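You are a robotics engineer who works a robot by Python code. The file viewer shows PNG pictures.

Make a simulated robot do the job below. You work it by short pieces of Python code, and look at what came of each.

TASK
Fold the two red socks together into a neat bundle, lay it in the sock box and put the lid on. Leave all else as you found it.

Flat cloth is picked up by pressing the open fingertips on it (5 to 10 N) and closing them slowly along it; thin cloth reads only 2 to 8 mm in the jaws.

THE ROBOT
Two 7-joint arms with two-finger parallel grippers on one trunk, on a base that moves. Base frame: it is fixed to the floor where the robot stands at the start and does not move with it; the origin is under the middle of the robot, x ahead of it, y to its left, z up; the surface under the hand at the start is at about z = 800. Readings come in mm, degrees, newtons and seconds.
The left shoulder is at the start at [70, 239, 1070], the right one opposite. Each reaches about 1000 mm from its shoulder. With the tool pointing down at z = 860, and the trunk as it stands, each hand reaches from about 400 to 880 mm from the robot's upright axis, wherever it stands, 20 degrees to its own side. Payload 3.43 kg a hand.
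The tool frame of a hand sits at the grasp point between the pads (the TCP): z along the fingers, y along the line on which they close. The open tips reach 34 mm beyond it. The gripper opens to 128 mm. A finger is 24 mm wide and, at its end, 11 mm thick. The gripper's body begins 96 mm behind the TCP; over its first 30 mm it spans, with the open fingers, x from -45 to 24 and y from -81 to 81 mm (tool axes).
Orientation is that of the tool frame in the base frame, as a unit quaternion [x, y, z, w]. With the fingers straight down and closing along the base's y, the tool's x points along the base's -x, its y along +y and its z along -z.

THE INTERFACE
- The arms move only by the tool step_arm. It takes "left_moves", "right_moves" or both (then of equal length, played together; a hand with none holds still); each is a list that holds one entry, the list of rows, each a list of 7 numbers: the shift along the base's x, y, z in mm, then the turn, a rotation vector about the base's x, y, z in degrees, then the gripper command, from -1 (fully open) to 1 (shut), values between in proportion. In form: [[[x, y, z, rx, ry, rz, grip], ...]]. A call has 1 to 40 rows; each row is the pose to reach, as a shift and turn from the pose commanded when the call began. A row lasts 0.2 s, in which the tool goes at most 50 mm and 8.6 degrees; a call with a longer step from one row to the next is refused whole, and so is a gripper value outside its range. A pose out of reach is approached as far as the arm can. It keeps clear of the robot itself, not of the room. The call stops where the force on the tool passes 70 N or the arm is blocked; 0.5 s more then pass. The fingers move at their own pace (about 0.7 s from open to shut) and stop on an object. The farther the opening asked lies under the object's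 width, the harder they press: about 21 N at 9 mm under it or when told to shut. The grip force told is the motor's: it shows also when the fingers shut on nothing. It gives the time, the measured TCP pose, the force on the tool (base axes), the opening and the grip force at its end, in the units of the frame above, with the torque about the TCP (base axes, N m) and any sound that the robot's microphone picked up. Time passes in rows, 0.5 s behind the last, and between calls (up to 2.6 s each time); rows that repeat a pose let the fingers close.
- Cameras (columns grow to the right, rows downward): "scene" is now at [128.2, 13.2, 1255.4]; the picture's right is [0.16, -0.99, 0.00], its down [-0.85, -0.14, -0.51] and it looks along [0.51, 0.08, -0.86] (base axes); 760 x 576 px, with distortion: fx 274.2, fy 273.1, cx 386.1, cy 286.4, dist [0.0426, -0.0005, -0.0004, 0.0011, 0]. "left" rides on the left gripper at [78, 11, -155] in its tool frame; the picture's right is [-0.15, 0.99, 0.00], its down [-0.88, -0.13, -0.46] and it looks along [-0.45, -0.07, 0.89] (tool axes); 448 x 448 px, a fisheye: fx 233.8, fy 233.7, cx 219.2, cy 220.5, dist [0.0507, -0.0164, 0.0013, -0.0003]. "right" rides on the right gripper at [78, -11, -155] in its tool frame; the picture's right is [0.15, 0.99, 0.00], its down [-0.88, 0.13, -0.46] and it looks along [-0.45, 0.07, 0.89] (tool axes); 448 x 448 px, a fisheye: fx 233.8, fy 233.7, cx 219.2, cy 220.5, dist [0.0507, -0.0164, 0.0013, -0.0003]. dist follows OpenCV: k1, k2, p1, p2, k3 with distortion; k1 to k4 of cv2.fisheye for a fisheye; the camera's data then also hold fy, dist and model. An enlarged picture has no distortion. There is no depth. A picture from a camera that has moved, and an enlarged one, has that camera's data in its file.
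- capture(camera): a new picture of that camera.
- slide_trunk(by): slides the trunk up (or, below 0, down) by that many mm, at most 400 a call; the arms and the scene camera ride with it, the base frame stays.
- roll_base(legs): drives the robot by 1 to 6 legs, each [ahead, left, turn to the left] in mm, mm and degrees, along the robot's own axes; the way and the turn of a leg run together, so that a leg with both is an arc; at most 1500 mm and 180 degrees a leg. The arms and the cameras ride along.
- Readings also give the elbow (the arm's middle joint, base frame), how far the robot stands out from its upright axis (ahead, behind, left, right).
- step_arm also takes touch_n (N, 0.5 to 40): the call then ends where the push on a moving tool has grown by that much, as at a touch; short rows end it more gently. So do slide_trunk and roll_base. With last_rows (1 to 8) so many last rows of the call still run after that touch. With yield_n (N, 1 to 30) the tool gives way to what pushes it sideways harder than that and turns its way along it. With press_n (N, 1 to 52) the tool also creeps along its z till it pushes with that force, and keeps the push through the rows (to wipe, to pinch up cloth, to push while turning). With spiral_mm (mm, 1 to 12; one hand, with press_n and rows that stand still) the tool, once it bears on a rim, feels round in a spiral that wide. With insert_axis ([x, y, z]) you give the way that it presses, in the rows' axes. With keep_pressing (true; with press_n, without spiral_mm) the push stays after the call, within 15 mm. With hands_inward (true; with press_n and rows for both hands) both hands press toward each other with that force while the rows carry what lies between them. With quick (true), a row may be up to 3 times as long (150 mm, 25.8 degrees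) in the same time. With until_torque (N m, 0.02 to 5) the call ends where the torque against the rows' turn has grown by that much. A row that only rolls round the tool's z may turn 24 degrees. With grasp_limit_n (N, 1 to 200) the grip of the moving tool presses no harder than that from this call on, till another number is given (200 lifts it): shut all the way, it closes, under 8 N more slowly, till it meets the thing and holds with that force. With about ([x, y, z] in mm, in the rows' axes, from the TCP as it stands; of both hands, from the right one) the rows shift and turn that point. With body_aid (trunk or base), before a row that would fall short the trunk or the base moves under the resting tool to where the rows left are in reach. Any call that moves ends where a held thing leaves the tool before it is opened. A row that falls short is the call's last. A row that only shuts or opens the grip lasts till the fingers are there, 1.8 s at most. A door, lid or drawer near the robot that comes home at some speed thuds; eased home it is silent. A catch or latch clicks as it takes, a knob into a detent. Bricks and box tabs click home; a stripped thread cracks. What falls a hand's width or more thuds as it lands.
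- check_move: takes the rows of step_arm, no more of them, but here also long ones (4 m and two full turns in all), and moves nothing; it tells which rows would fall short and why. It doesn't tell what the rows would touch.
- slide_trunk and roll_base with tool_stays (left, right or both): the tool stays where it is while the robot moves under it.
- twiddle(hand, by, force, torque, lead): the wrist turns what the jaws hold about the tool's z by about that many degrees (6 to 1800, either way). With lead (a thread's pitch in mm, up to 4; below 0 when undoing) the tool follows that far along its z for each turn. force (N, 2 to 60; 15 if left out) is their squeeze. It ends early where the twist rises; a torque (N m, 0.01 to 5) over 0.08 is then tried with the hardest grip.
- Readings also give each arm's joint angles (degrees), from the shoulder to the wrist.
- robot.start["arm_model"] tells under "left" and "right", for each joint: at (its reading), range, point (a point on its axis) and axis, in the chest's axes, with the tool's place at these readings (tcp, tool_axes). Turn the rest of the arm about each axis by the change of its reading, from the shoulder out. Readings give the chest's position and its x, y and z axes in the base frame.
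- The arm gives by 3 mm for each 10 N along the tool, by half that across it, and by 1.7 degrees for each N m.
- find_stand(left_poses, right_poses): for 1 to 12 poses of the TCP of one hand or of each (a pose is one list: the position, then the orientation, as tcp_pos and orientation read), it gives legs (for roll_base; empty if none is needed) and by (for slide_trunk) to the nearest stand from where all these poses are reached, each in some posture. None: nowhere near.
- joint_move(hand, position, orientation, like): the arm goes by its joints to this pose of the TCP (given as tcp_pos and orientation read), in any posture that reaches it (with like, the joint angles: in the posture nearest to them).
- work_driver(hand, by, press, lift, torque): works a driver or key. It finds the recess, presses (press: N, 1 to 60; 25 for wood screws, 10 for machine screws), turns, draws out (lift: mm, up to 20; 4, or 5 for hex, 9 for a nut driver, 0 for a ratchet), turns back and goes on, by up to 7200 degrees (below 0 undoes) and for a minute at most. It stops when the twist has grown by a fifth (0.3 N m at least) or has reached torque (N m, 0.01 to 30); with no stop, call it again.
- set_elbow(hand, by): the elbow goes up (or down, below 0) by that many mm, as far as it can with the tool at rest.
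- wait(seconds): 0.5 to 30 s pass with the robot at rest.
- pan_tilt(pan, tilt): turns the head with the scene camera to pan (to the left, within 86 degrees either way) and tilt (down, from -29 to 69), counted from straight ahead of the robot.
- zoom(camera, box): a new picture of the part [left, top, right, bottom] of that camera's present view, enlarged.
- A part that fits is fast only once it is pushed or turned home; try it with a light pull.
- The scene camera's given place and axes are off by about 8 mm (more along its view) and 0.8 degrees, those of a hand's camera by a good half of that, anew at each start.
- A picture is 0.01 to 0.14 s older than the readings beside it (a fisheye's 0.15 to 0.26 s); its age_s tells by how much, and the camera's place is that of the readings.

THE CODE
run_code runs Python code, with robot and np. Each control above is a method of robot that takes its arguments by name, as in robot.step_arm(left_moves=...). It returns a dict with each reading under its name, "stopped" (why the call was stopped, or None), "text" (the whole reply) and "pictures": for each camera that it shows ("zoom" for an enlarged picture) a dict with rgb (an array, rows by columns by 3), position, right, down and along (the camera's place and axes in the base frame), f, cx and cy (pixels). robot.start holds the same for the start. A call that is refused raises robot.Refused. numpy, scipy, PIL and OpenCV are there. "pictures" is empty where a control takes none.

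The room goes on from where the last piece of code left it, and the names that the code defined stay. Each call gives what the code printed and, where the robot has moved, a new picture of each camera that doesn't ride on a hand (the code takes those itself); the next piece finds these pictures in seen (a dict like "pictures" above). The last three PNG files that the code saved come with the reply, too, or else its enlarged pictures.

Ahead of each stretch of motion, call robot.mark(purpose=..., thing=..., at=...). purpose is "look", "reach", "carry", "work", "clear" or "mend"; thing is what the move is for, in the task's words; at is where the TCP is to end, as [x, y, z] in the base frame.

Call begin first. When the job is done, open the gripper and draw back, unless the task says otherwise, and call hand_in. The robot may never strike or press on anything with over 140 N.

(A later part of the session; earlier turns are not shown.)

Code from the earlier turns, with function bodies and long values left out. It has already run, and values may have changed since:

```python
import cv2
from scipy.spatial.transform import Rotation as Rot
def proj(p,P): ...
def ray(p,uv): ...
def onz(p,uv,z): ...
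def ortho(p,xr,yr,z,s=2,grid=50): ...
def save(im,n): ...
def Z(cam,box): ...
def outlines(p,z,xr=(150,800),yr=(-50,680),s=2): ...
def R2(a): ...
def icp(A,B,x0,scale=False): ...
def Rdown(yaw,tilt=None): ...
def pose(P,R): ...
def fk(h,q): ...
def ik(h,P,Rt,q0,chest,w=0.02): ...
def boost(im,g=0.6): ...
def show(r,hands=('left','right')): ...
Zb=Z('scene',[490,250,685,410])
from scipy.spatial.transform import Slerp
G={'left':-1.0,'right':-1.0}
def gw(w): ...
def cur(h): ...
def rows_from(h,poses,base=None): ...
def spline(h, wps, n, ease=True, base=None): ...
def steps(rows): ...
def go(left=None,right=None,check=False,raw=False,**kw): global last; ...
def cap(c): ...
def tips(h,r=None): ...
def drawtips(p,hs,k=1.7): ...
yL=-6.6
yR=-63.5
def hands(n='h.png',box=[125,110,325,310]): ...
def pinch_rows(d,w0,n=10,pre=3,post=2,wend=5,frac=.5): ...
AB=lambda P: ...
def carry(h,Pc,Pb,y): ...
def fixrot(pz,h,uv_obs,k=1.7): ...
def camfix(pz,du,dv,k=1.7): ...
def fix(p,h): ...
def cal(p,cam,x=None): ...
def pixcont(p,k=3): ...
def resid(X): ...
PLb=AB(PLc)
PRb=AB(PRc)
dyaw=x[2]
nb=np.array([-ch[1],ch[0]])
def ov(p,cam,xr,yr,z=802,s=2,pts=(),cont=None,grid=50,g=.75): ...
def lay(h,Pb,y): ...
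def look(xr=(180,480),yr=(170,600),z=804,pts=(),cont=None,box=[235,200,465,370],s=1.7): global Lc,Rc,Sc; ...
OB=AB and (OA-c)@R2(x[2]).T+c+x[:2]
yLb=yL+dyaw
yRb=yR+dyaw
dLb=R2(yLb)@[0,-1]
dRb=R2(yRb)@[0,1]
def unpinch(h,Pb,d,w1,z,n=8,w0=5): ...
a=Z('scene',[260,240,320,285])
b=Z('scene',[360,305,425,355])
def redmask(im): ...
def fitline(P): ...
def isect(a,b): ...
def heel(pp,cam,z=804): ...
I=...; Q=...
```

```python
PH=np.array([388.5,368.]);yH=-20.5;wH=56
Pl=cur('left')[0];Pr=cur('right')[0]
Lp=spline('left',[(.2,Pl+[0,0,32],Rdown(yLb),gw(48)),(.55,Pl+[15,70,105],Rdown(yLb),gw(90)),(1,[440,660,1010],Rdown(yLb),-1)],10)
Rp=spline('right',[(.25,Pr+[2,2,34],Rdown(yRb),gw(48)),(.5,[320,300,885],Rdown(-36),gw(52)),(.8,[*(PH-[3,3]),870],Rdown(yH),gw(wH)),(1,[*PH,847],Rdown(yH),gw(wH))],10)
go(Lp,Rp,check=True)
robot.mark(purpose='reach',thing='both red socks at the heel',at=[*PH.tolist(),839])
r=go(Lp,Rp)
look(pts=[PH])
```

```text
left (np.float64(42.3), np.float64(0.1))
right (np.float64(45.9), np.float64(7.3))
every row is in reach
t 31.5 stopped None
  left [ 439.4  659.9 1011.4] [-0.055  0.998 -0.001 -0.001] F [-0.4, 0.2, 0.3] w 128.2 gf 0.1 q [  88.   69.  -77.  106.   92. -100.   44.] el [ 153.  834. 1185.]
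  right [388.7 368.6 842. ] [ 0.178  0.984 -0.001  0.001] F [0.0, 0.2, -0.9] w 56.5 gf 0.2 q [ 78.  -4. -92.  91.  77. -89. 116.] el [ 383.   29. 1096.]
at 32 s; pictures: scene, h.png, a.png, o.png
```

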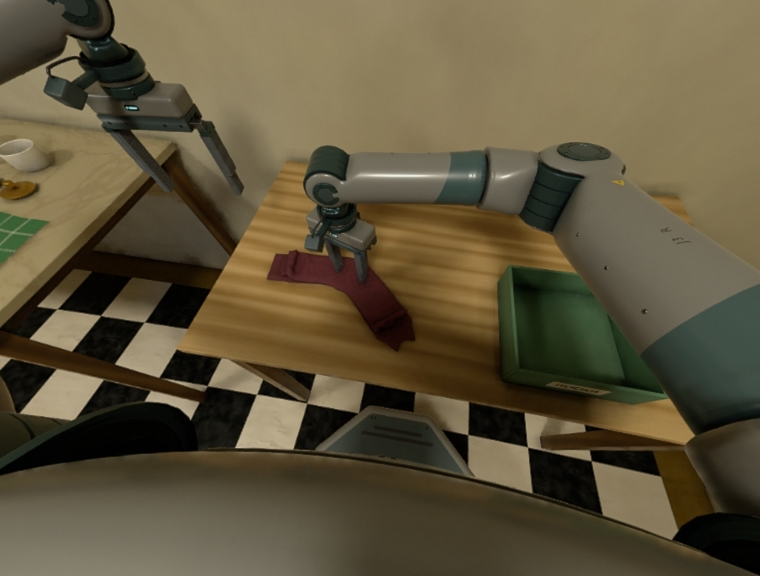

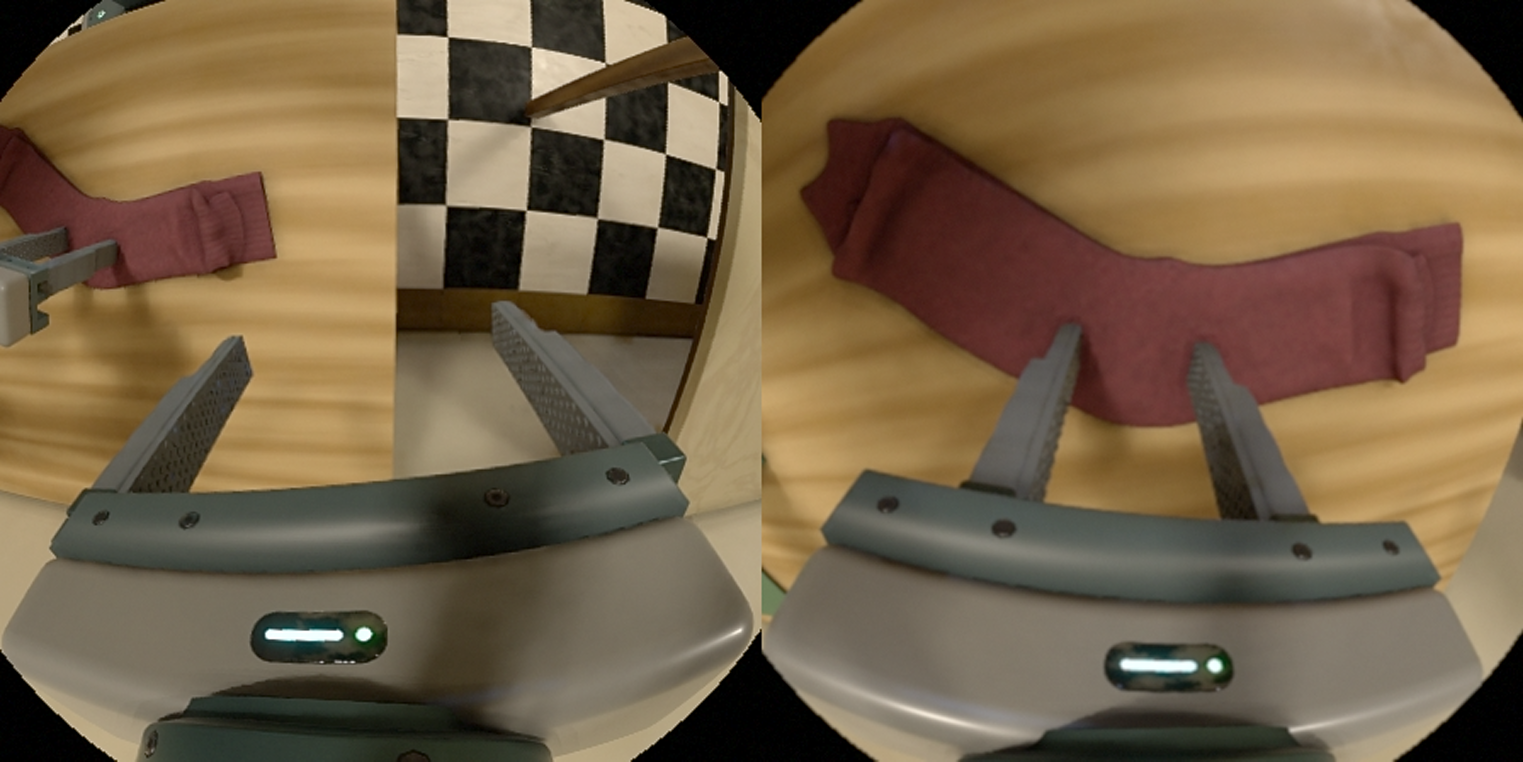

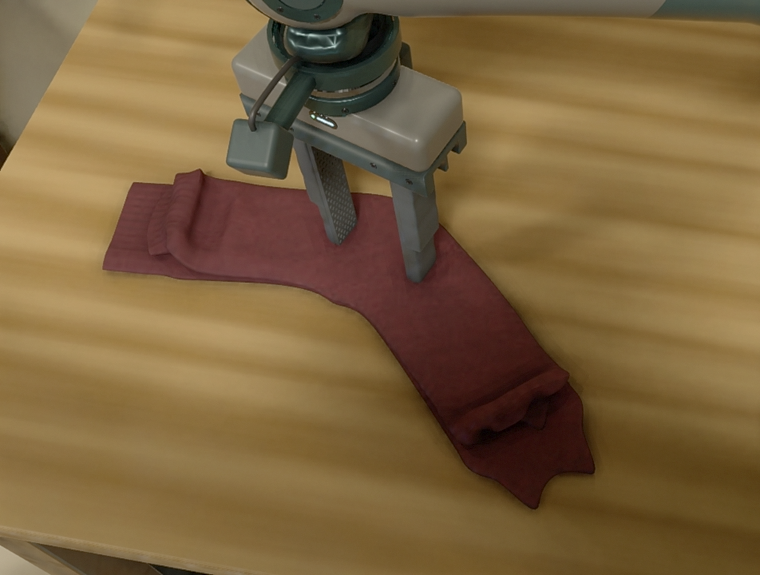

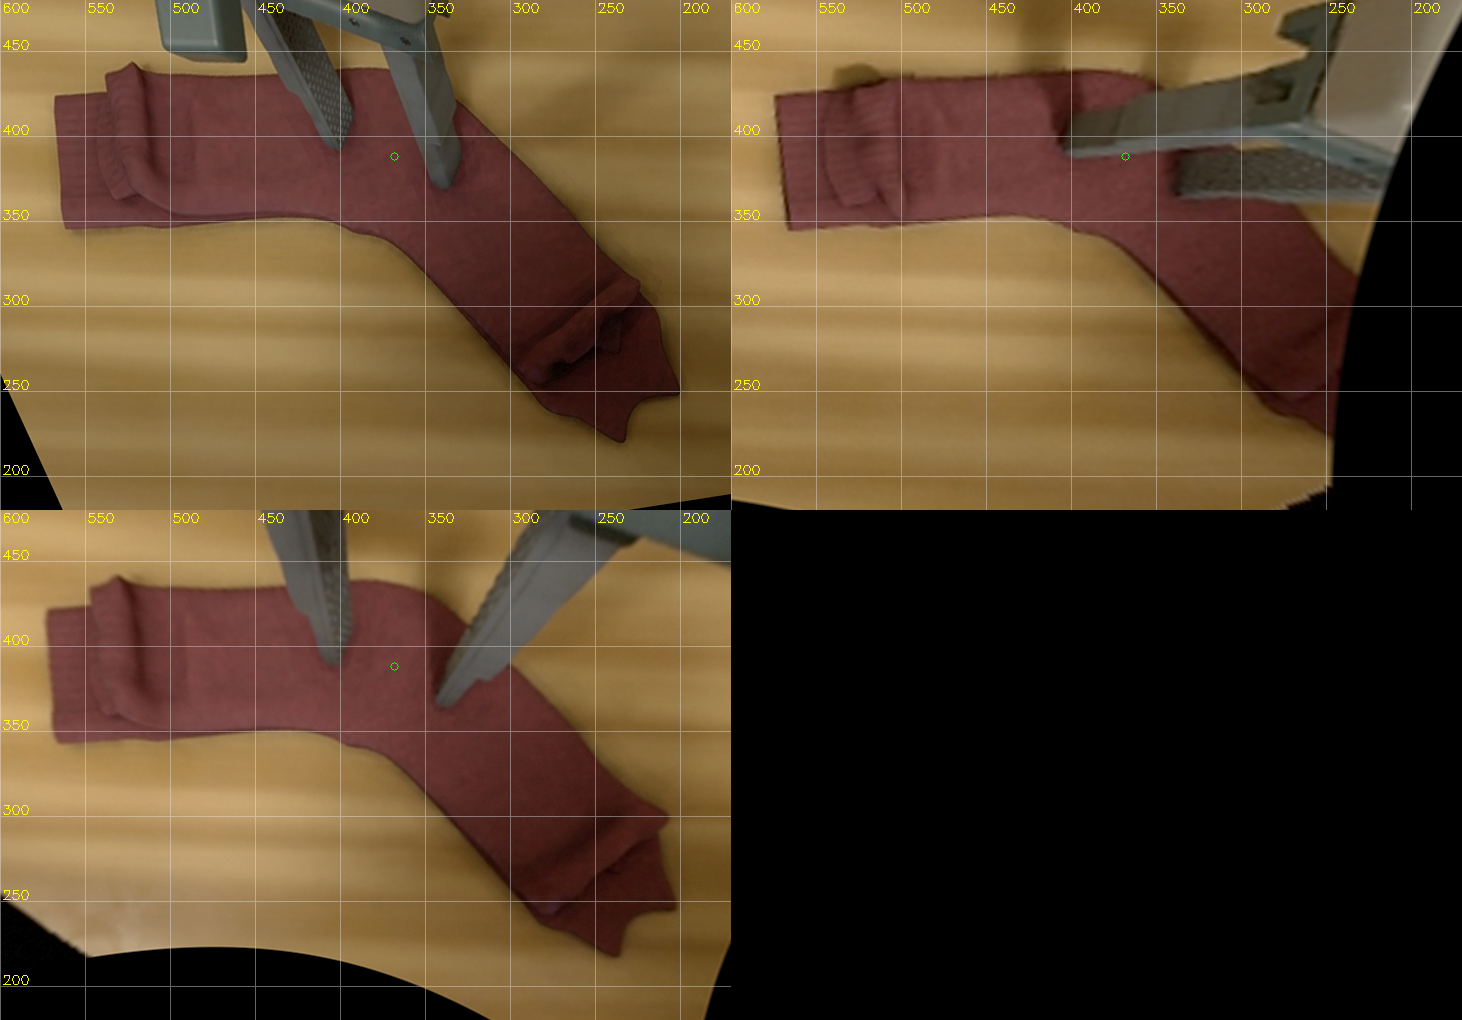

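```python
robot.mark(purpose='work',thing='both red socks (pinch at the heel to fold)',at=[*PH.tolist(),838])
rows=pinch_rows([0,0],wH,n=12,pre=5,post=3)
r=go(right=rows,raw=True,press_n=8)
look(pts=[PH])
a=Z('right',[150,130,290,270]);save(np.hstack([boost(Sc['rgb'],.7),cv2.resize(boost(a['rgb'],.6),(575,575))]),'a.png')
```

```text
t 38.1 stopped None
  right [389.  368.3 838.2] [ 0.178  0.984  0.001 -0.002] F [-0.5, -0.2, 7.3] w 6.6 gf 21.1 q [ 77.  -4. -92.  91.  77. -89. 116.] el [ 383.   28. 1089.]
  > left_mean force: [0.0, 0.02, -0.04]
  > right_mean force: [-0.08, 0.05, 7.48]
at 38 s; pictures: scene, h.png, o.png, a.png
```

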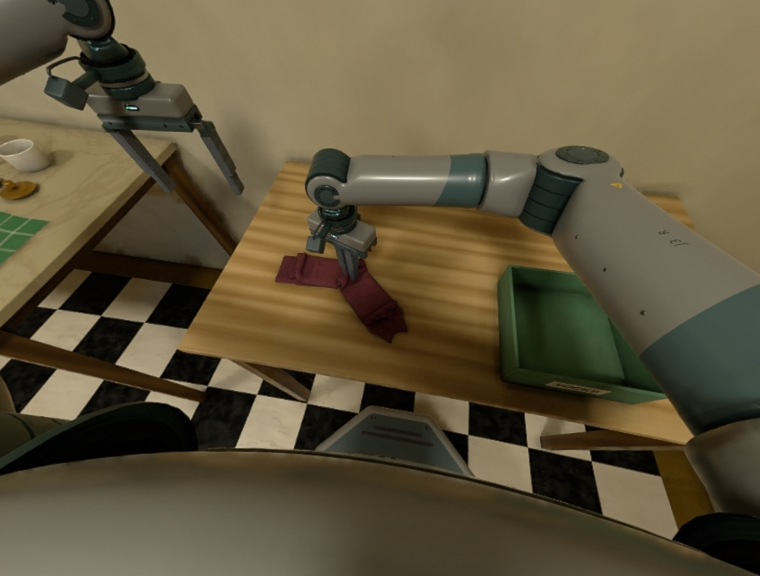

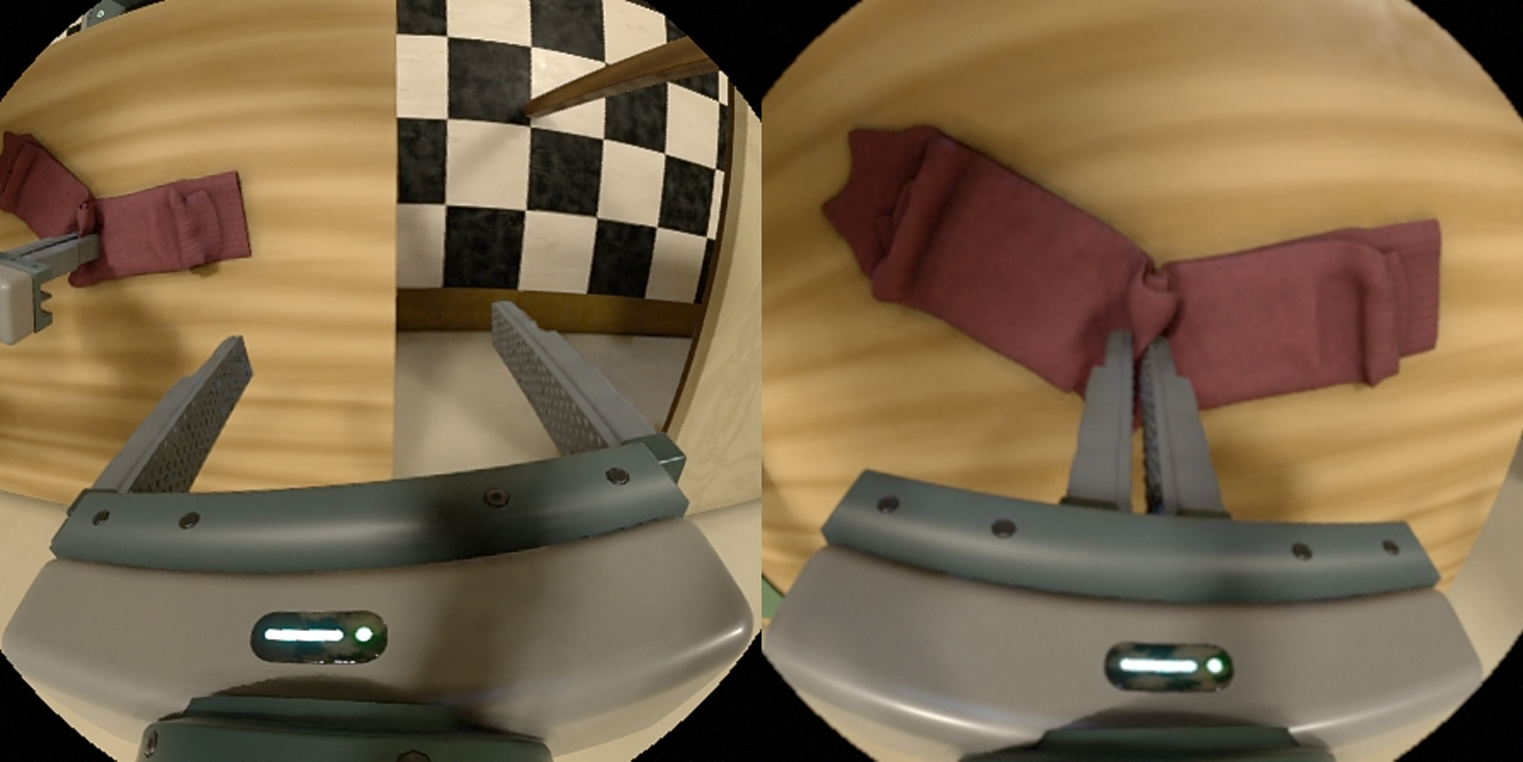

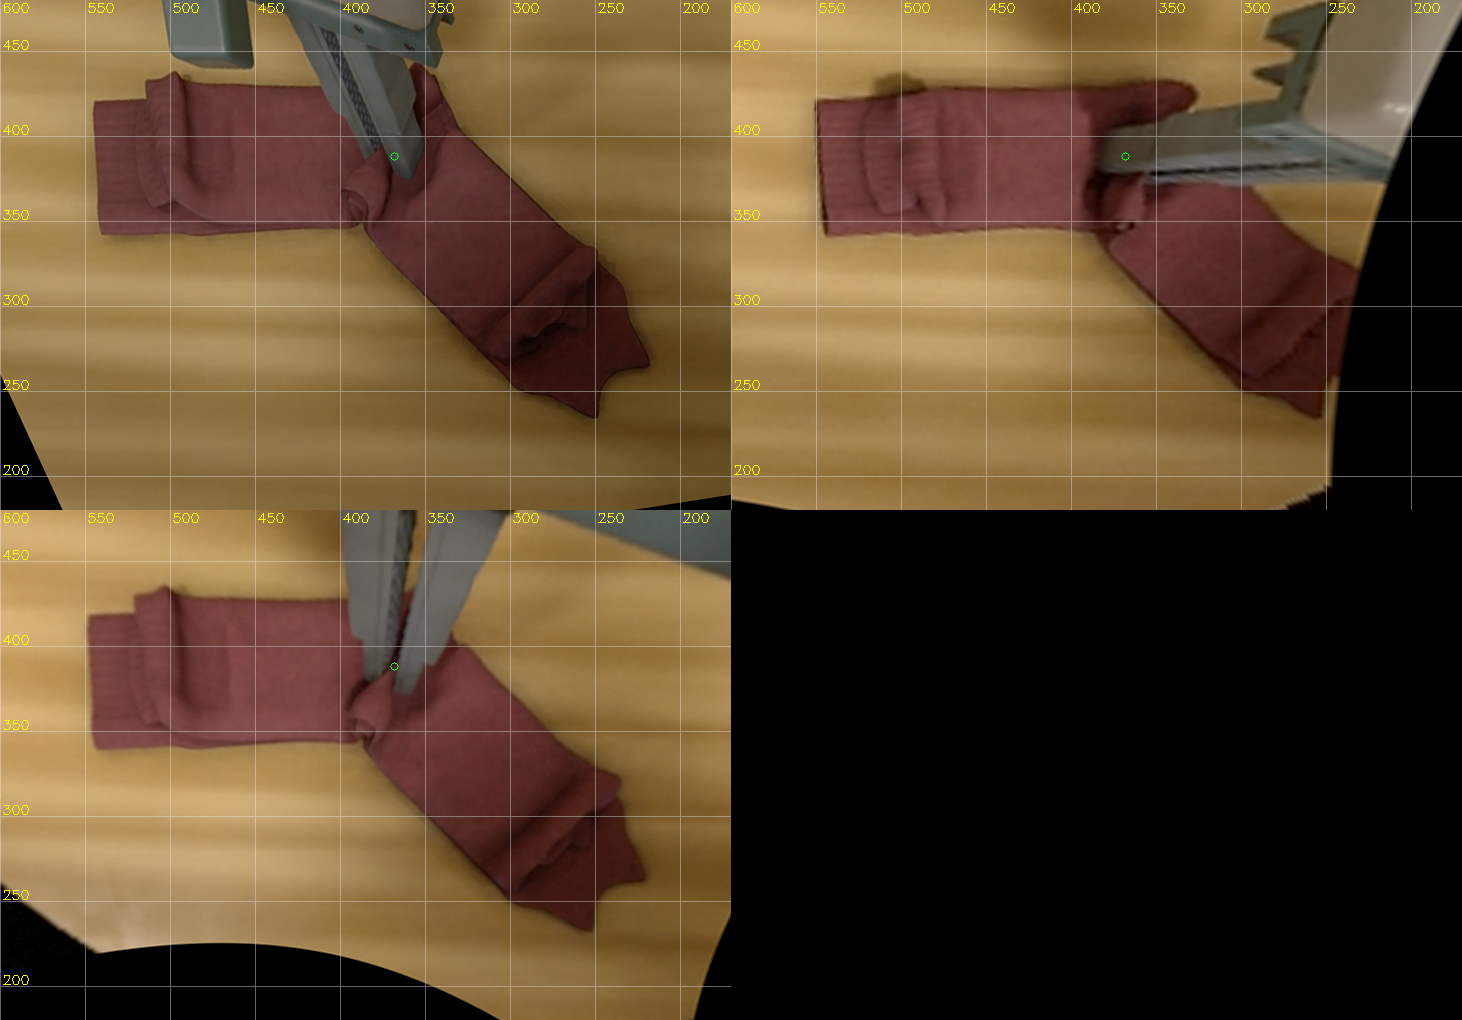

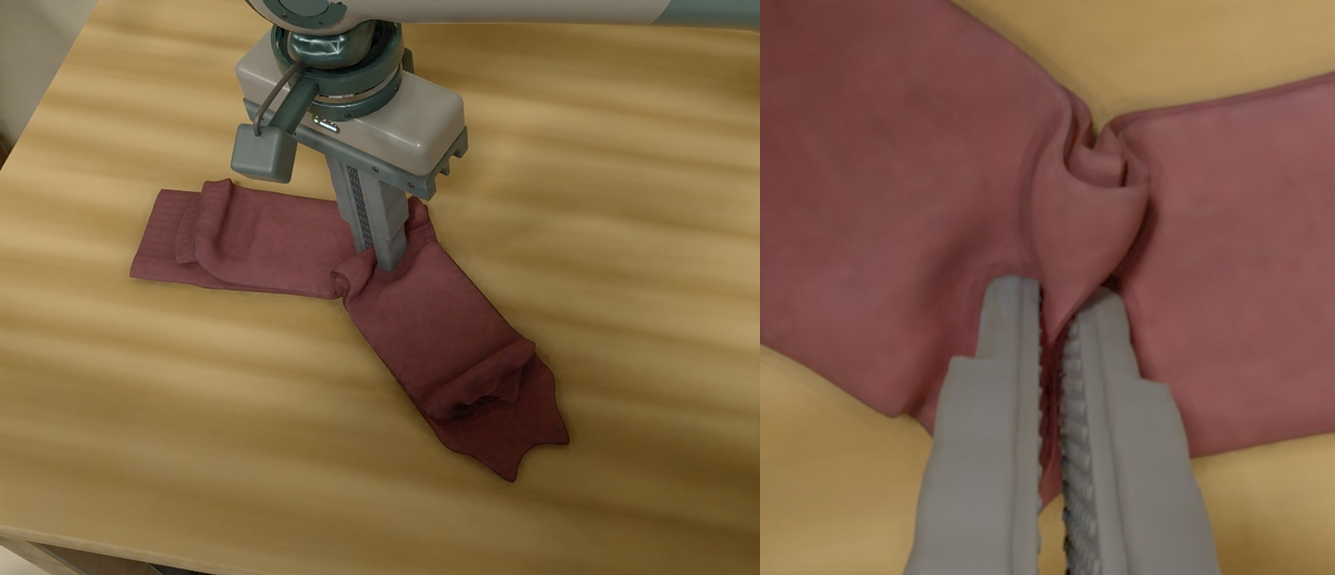

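```python
def Rt(yaw,ty=0,tx=0): return Rdown(yaw)*Rot.from_euler('y',ty,degrees=True)*Rot.from_euler('x',tx,degrees=True)
Pr=cur('right')[0]
Rp=spline('right',[(.2,Pr+[0,0,35],Rt(yH,-2),1),(.6,Pr+[-6,2,135],Rt(yH,-17),1),(1,[395,385,1055],Rt(0,-23),1)],14)
go(right=Rp,check=True)
robot.mark(purpose='work',thing='both red socks (fold at the heel)',at=[395,385,1055])
r=go(right=Rp)
def look2(box=[235,100,465,340]):
    global Lc,Rc,Sc
    Lc=cap('left');Rc=cap('right');Sc=Z('scene',box)
    save(cv2.resize(boost(np.hstack([Lc['rgb'],Rc['rgb']]),.75),None,fx=1.7,fy=1.7,interpolation=cv2.INTER_CUBIC),'h.png')
    save(boost(Sc['rgb'],.7),'a.png')
look2()
```

```text
right (np.float64(23.8), np.float64(4.4))
every row is in reach
t 41.7 stopped None
  right [ 396.1  383.1 1051.7] [0.    0.979 0.001 0.203] F [-0.7, 0.3, -0.3] w 6.3 gf 20.7 q [102.  -8. -87. 102.  79. -97. 109.] el [ 384.   54. 1270.]
at 42 s; pictures: scene, h.png, a.png
```

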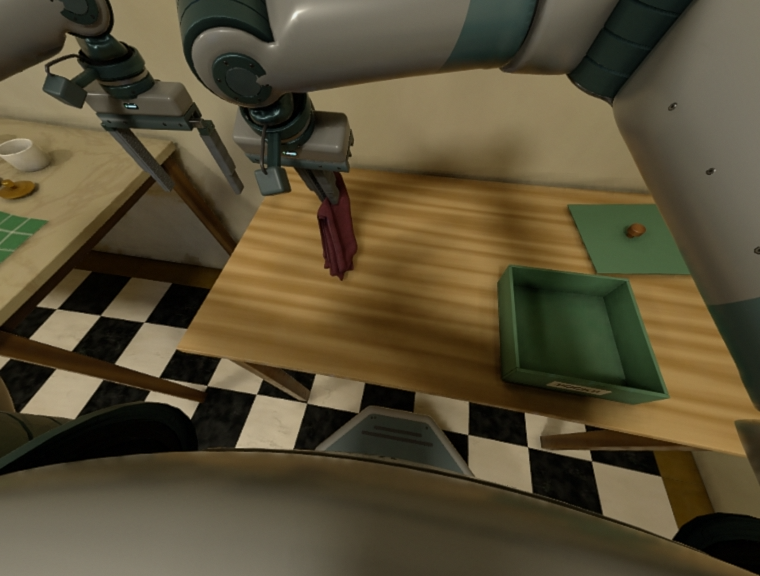

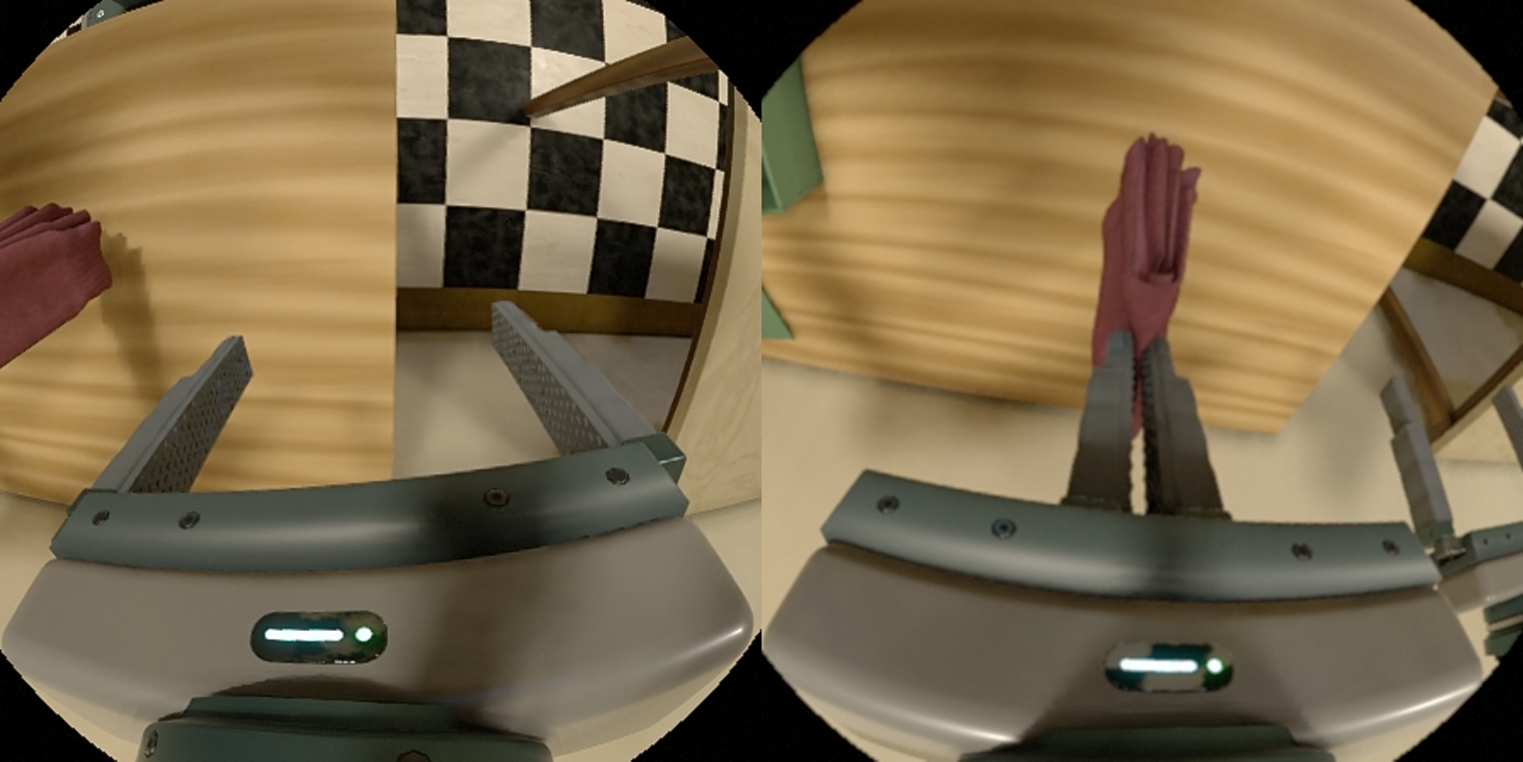

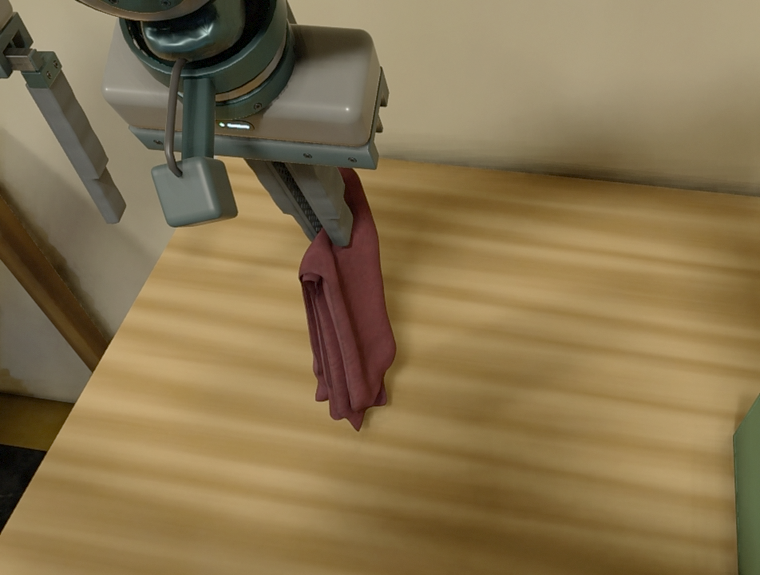

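```python
def tcp(tip,R): return np.array(tip,float)-R.apply([0,0,34])
P0,Ra=cur('right');tip0=P0+Ra.apply([0,0,34]);print(tip0)
Rb=Rt(-23.7,0,-30);sl=Slerp([0,1],Rot.concatenate([Ra,Rb]))
W=[(.12,[410,380,1000],0.0),(.3,[410,342,968],.15),(.55,[410,280,912],.42),(.8,[410,218,856],.75),(1,[410,176,818],1)]
Rp=spline('right',[(t,tcp(p_,sl(f)),sl(f),1) for t,p_,f in W],18)
go(right=Rp,check=True)
robot.mark(purpose='work',thing='both red socks (lay the first fold flat)',at=tcp(W[-1][1],Rb).round().tolist())
r=go(right=Rp)
look(xr=(280,540),yr=(90,480),z=808,box=[290,190,490,340],s=1.9)
```

```text
[ 409.61883407  383.16659524 1020.50325834]
right (np.float64(24.8), np.float64(3.7))
every row is in reach
t 46.3 stopped None
  right [400.8 162.1 848.5] [0.198 0.946 0.251 0.054] F [-0.2, 0.3, -0.3] w 6.2 gf 21.4 q [ 71.  39. -90. 127.  59. -62. 114.] el [ 302. -278. 1071.]
at 46 s; pictures: scene, h.png, a.png, o.png
```

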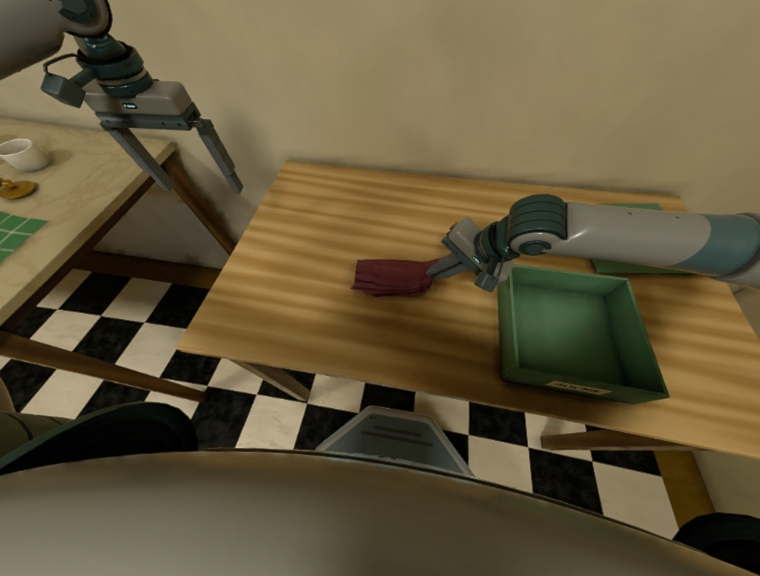

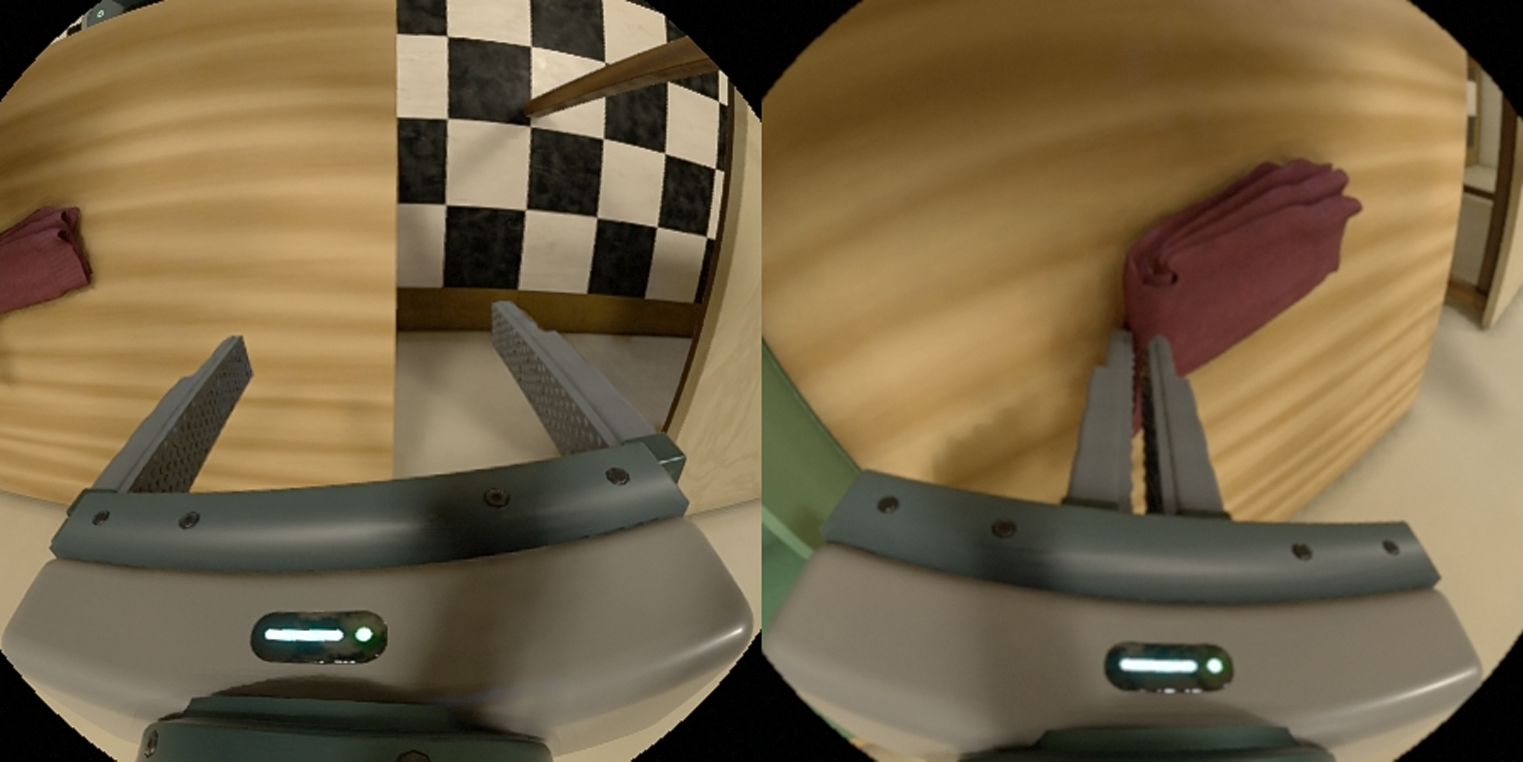

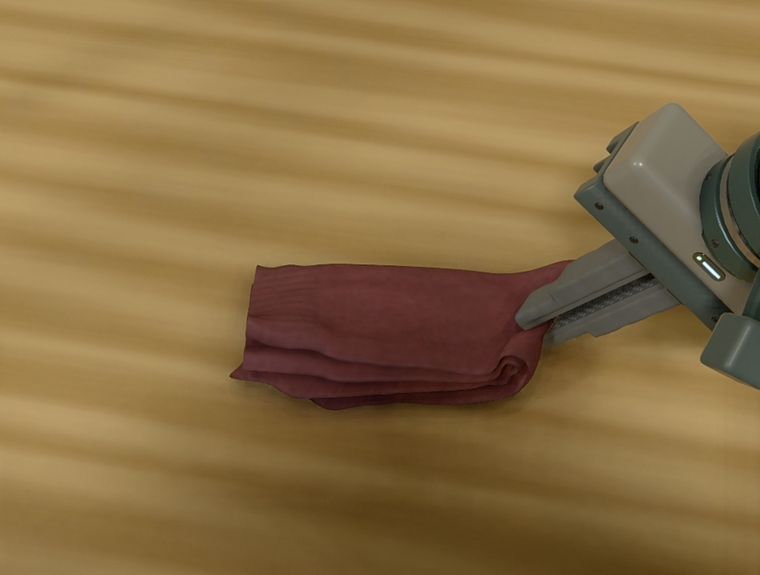

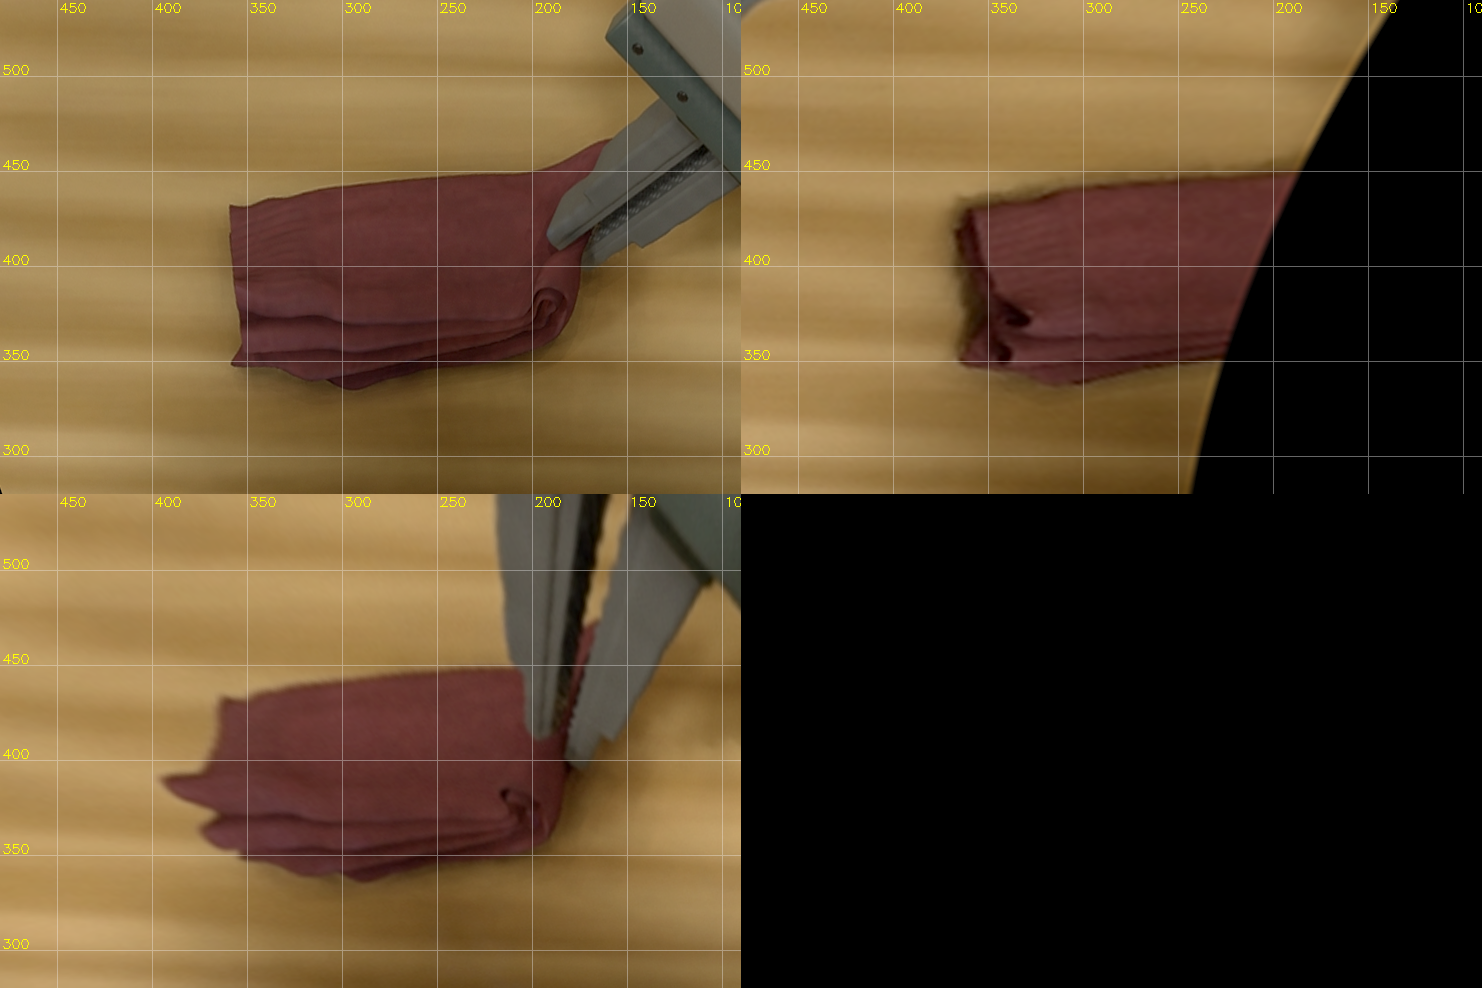

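```python
P0,Ra=cur('right');ax=Ra.apply([0,0,-1])
Rp=[(P0,Ra,gw(16)),(P0+[0,0,1],Ra,gw(28)),(P0+ax*5+[0,-2,1],Ra,gw(30))]
G['right']=gw(30)
Rp+=spline('right',[(.3,P0+ax*36+[0,-8,2],Ra,gw(30)),(.62,[398,185,905],Rt(-12,0,-15),gw(45)),(1,[398,250,895],Rdown(4),gw(60))],10,base=(Rp[-1][0],Ra))
go(right=Rp,check=True)
robot.mark(purpose='reach',thing='folded socks (middle, for the second fold)',at=[398,255,845])
r=go(right=Rp)
look(xr=(280,540),yr=(90,480),z=808,box=[320,220,480,340],s=1.9)
```

```text
right (np.float64(23.6), np.float64(7.3))
every row is in reach
t 49.9 stopped None
  right [398.4 247.9 893.8] [-0.035  0.999  0.001 -0.002] F [0.0, 0.5, -0.1] w 60.3 gf 0.0 q [ 88.  12. -95. 107.  86. -85.  92.] el [ 396.  -91. 1158.]
at 50 s; pictures: scene, h.png, a.png, o.png
```

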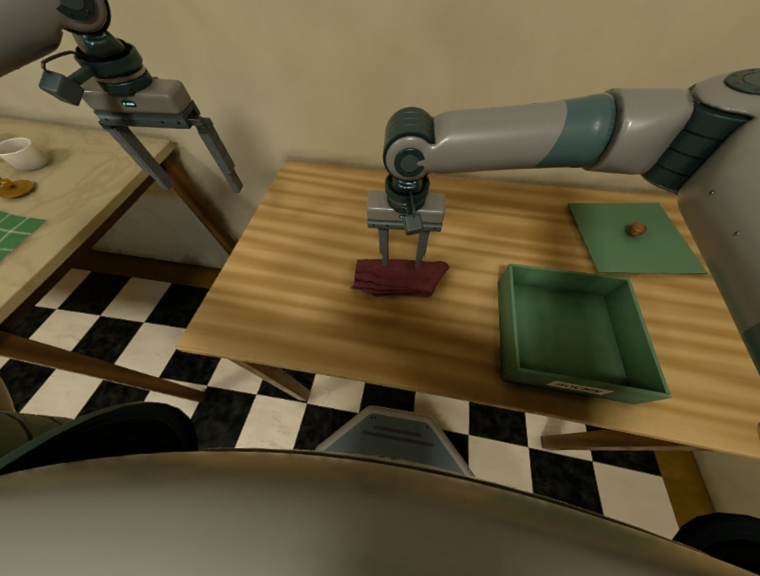

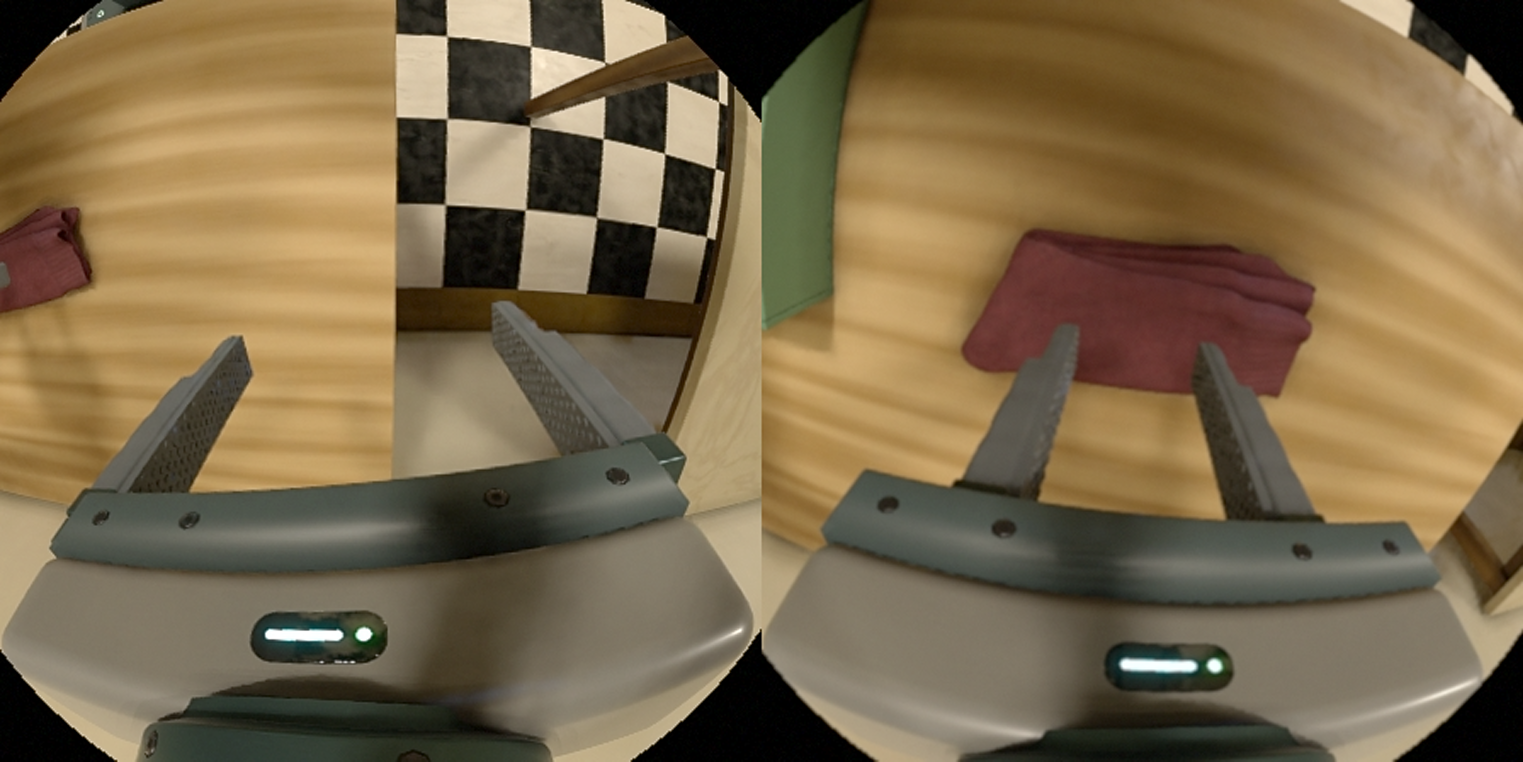

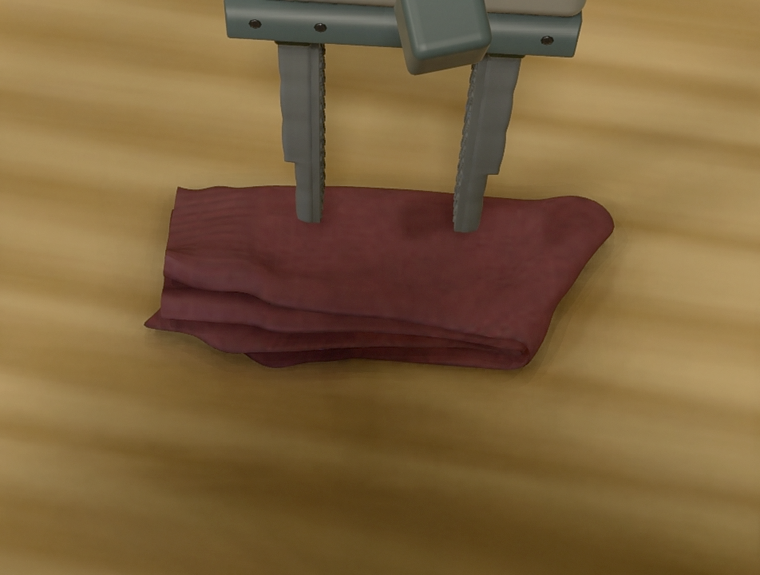

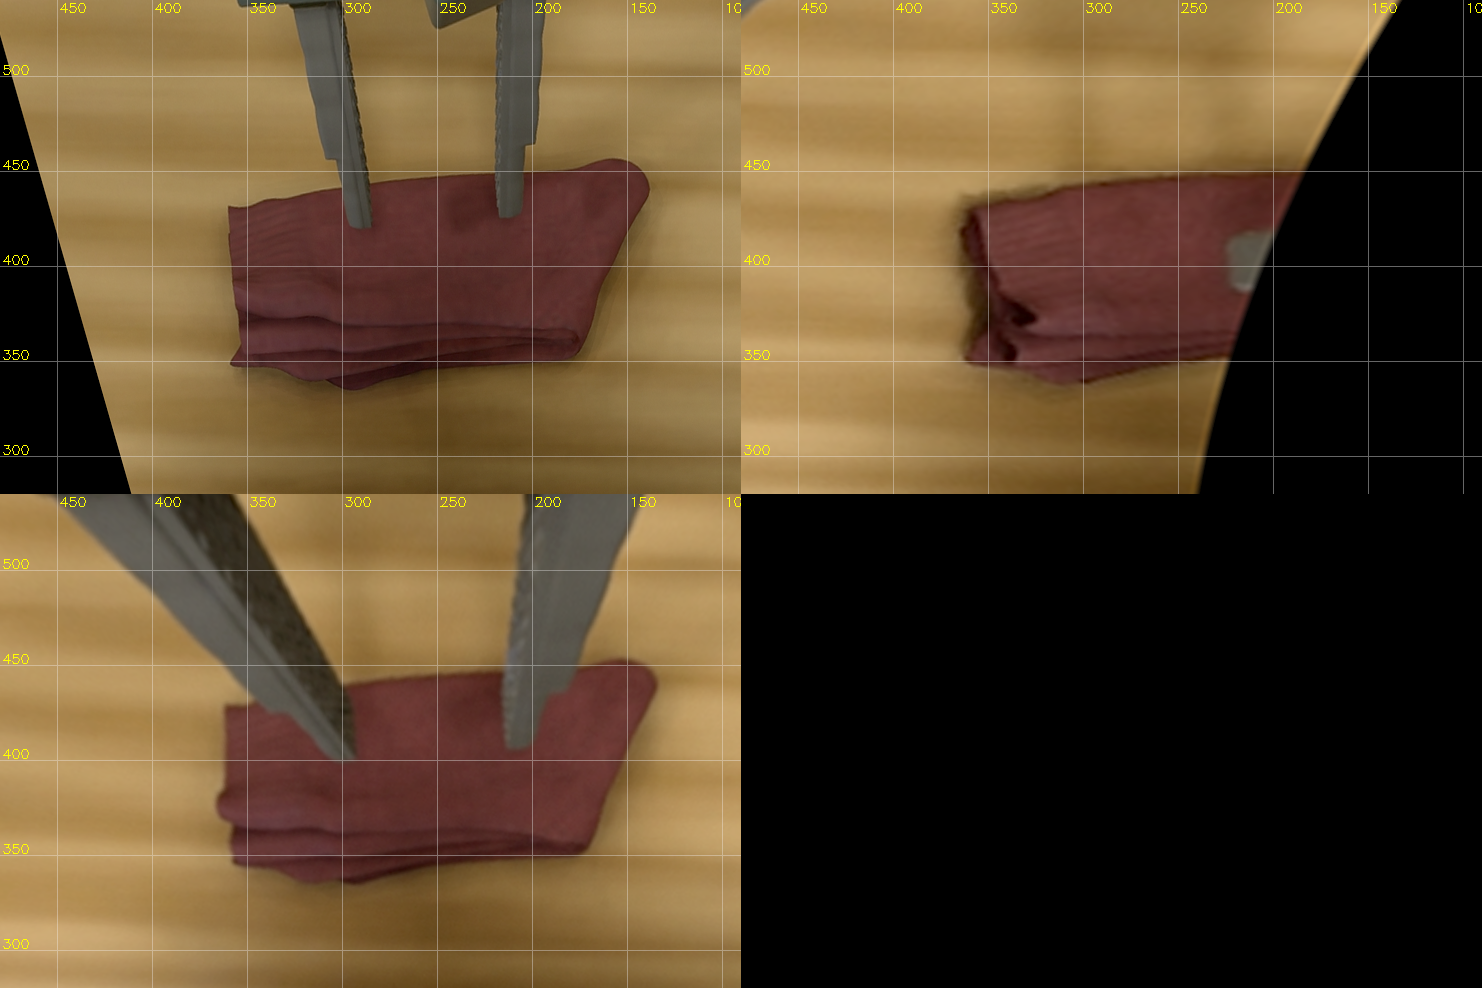

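```python
Zbc=cal(Zb,'scene')
top=np.array([(125,45),(540,98),(672,515),(151,422)]);bot=np.array([(83,110),(551,542),(97,464)])
print(onz(Zbc,bot,800).round(1))
for z in (865,870,875,880): print(z,onz(Zbc,top,z)[:,:2].round(1).tolist())
PM=np.array([397.,261.]);yM=4;wM=68
r=go(right=spline('right',[(1,[*PM,853],Rdown(yM),gw(wM))],4))
robot.mark(purpose='work',thing='folded socks (pinch the middle to fold again)',at=[*PM.tolist(),843])
r=go(right=pinch_rows([0,0],wM,n=14,pre=7,post=3),raw=True,press_n=8)
look(xr=(280,540),yr=(90,480),z=808,box=[320,220,480,340],s=1.9)
a=Z('right',[150,130,290,270]);save(np.hstack([boost(Sc['rgb'],.7),cv2.resize(boost(a['rgb'],.6),(575,575))]),'a.png')
```

```text
[[ 422.7   23.8  800. ]
 [ 193.5 -197.6  800. ]
 [ 197.4   28.2  800. ]]
865 [[427.5, 21.2], [425.3, -209.7], [196.2, -204.2], [202.8, 25.4]]
870 [[423.5, 23.4], [421.3, -205.2], [194.6, -199.7], [201.2, 27.5]]
875 [[419.4, 25.5], [417.3, -200.6], [193.0, -195.2], [199.5, 29.6]]
880 [[415.4, 27.7], [413.3, -196.0], [191.4, -190.7], [197.8, 31.7]]
t 51.2 stopped None
  right [398.3 259.7 853.4] [-0.033  0.999  0.001 -0.001] F [-0.6, -0.5, 1.0] w 68.1 gf 0.0 q [ 85.  10. -98. 105.  82. -83.  92.] el [ 396.  -75. 1140.]
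t 58.4 stopped None
  right [399.4 262.3 843. ] [-0.035  0.999  0.     0.   ] F [-0.2, -0.5, 8.6] w 12.7 gf 19.3 q [ 84.  10. -98. 104.  81. -82.  92.] el [ 395.  -74. 1131.]
  > left_mean force: [-0.08, -0.07, 0.08]
  > right_mean force: [-0.25, 0.0, 6.82]
at 58 s; pictures: scene, h.png, o.png, a.png
```

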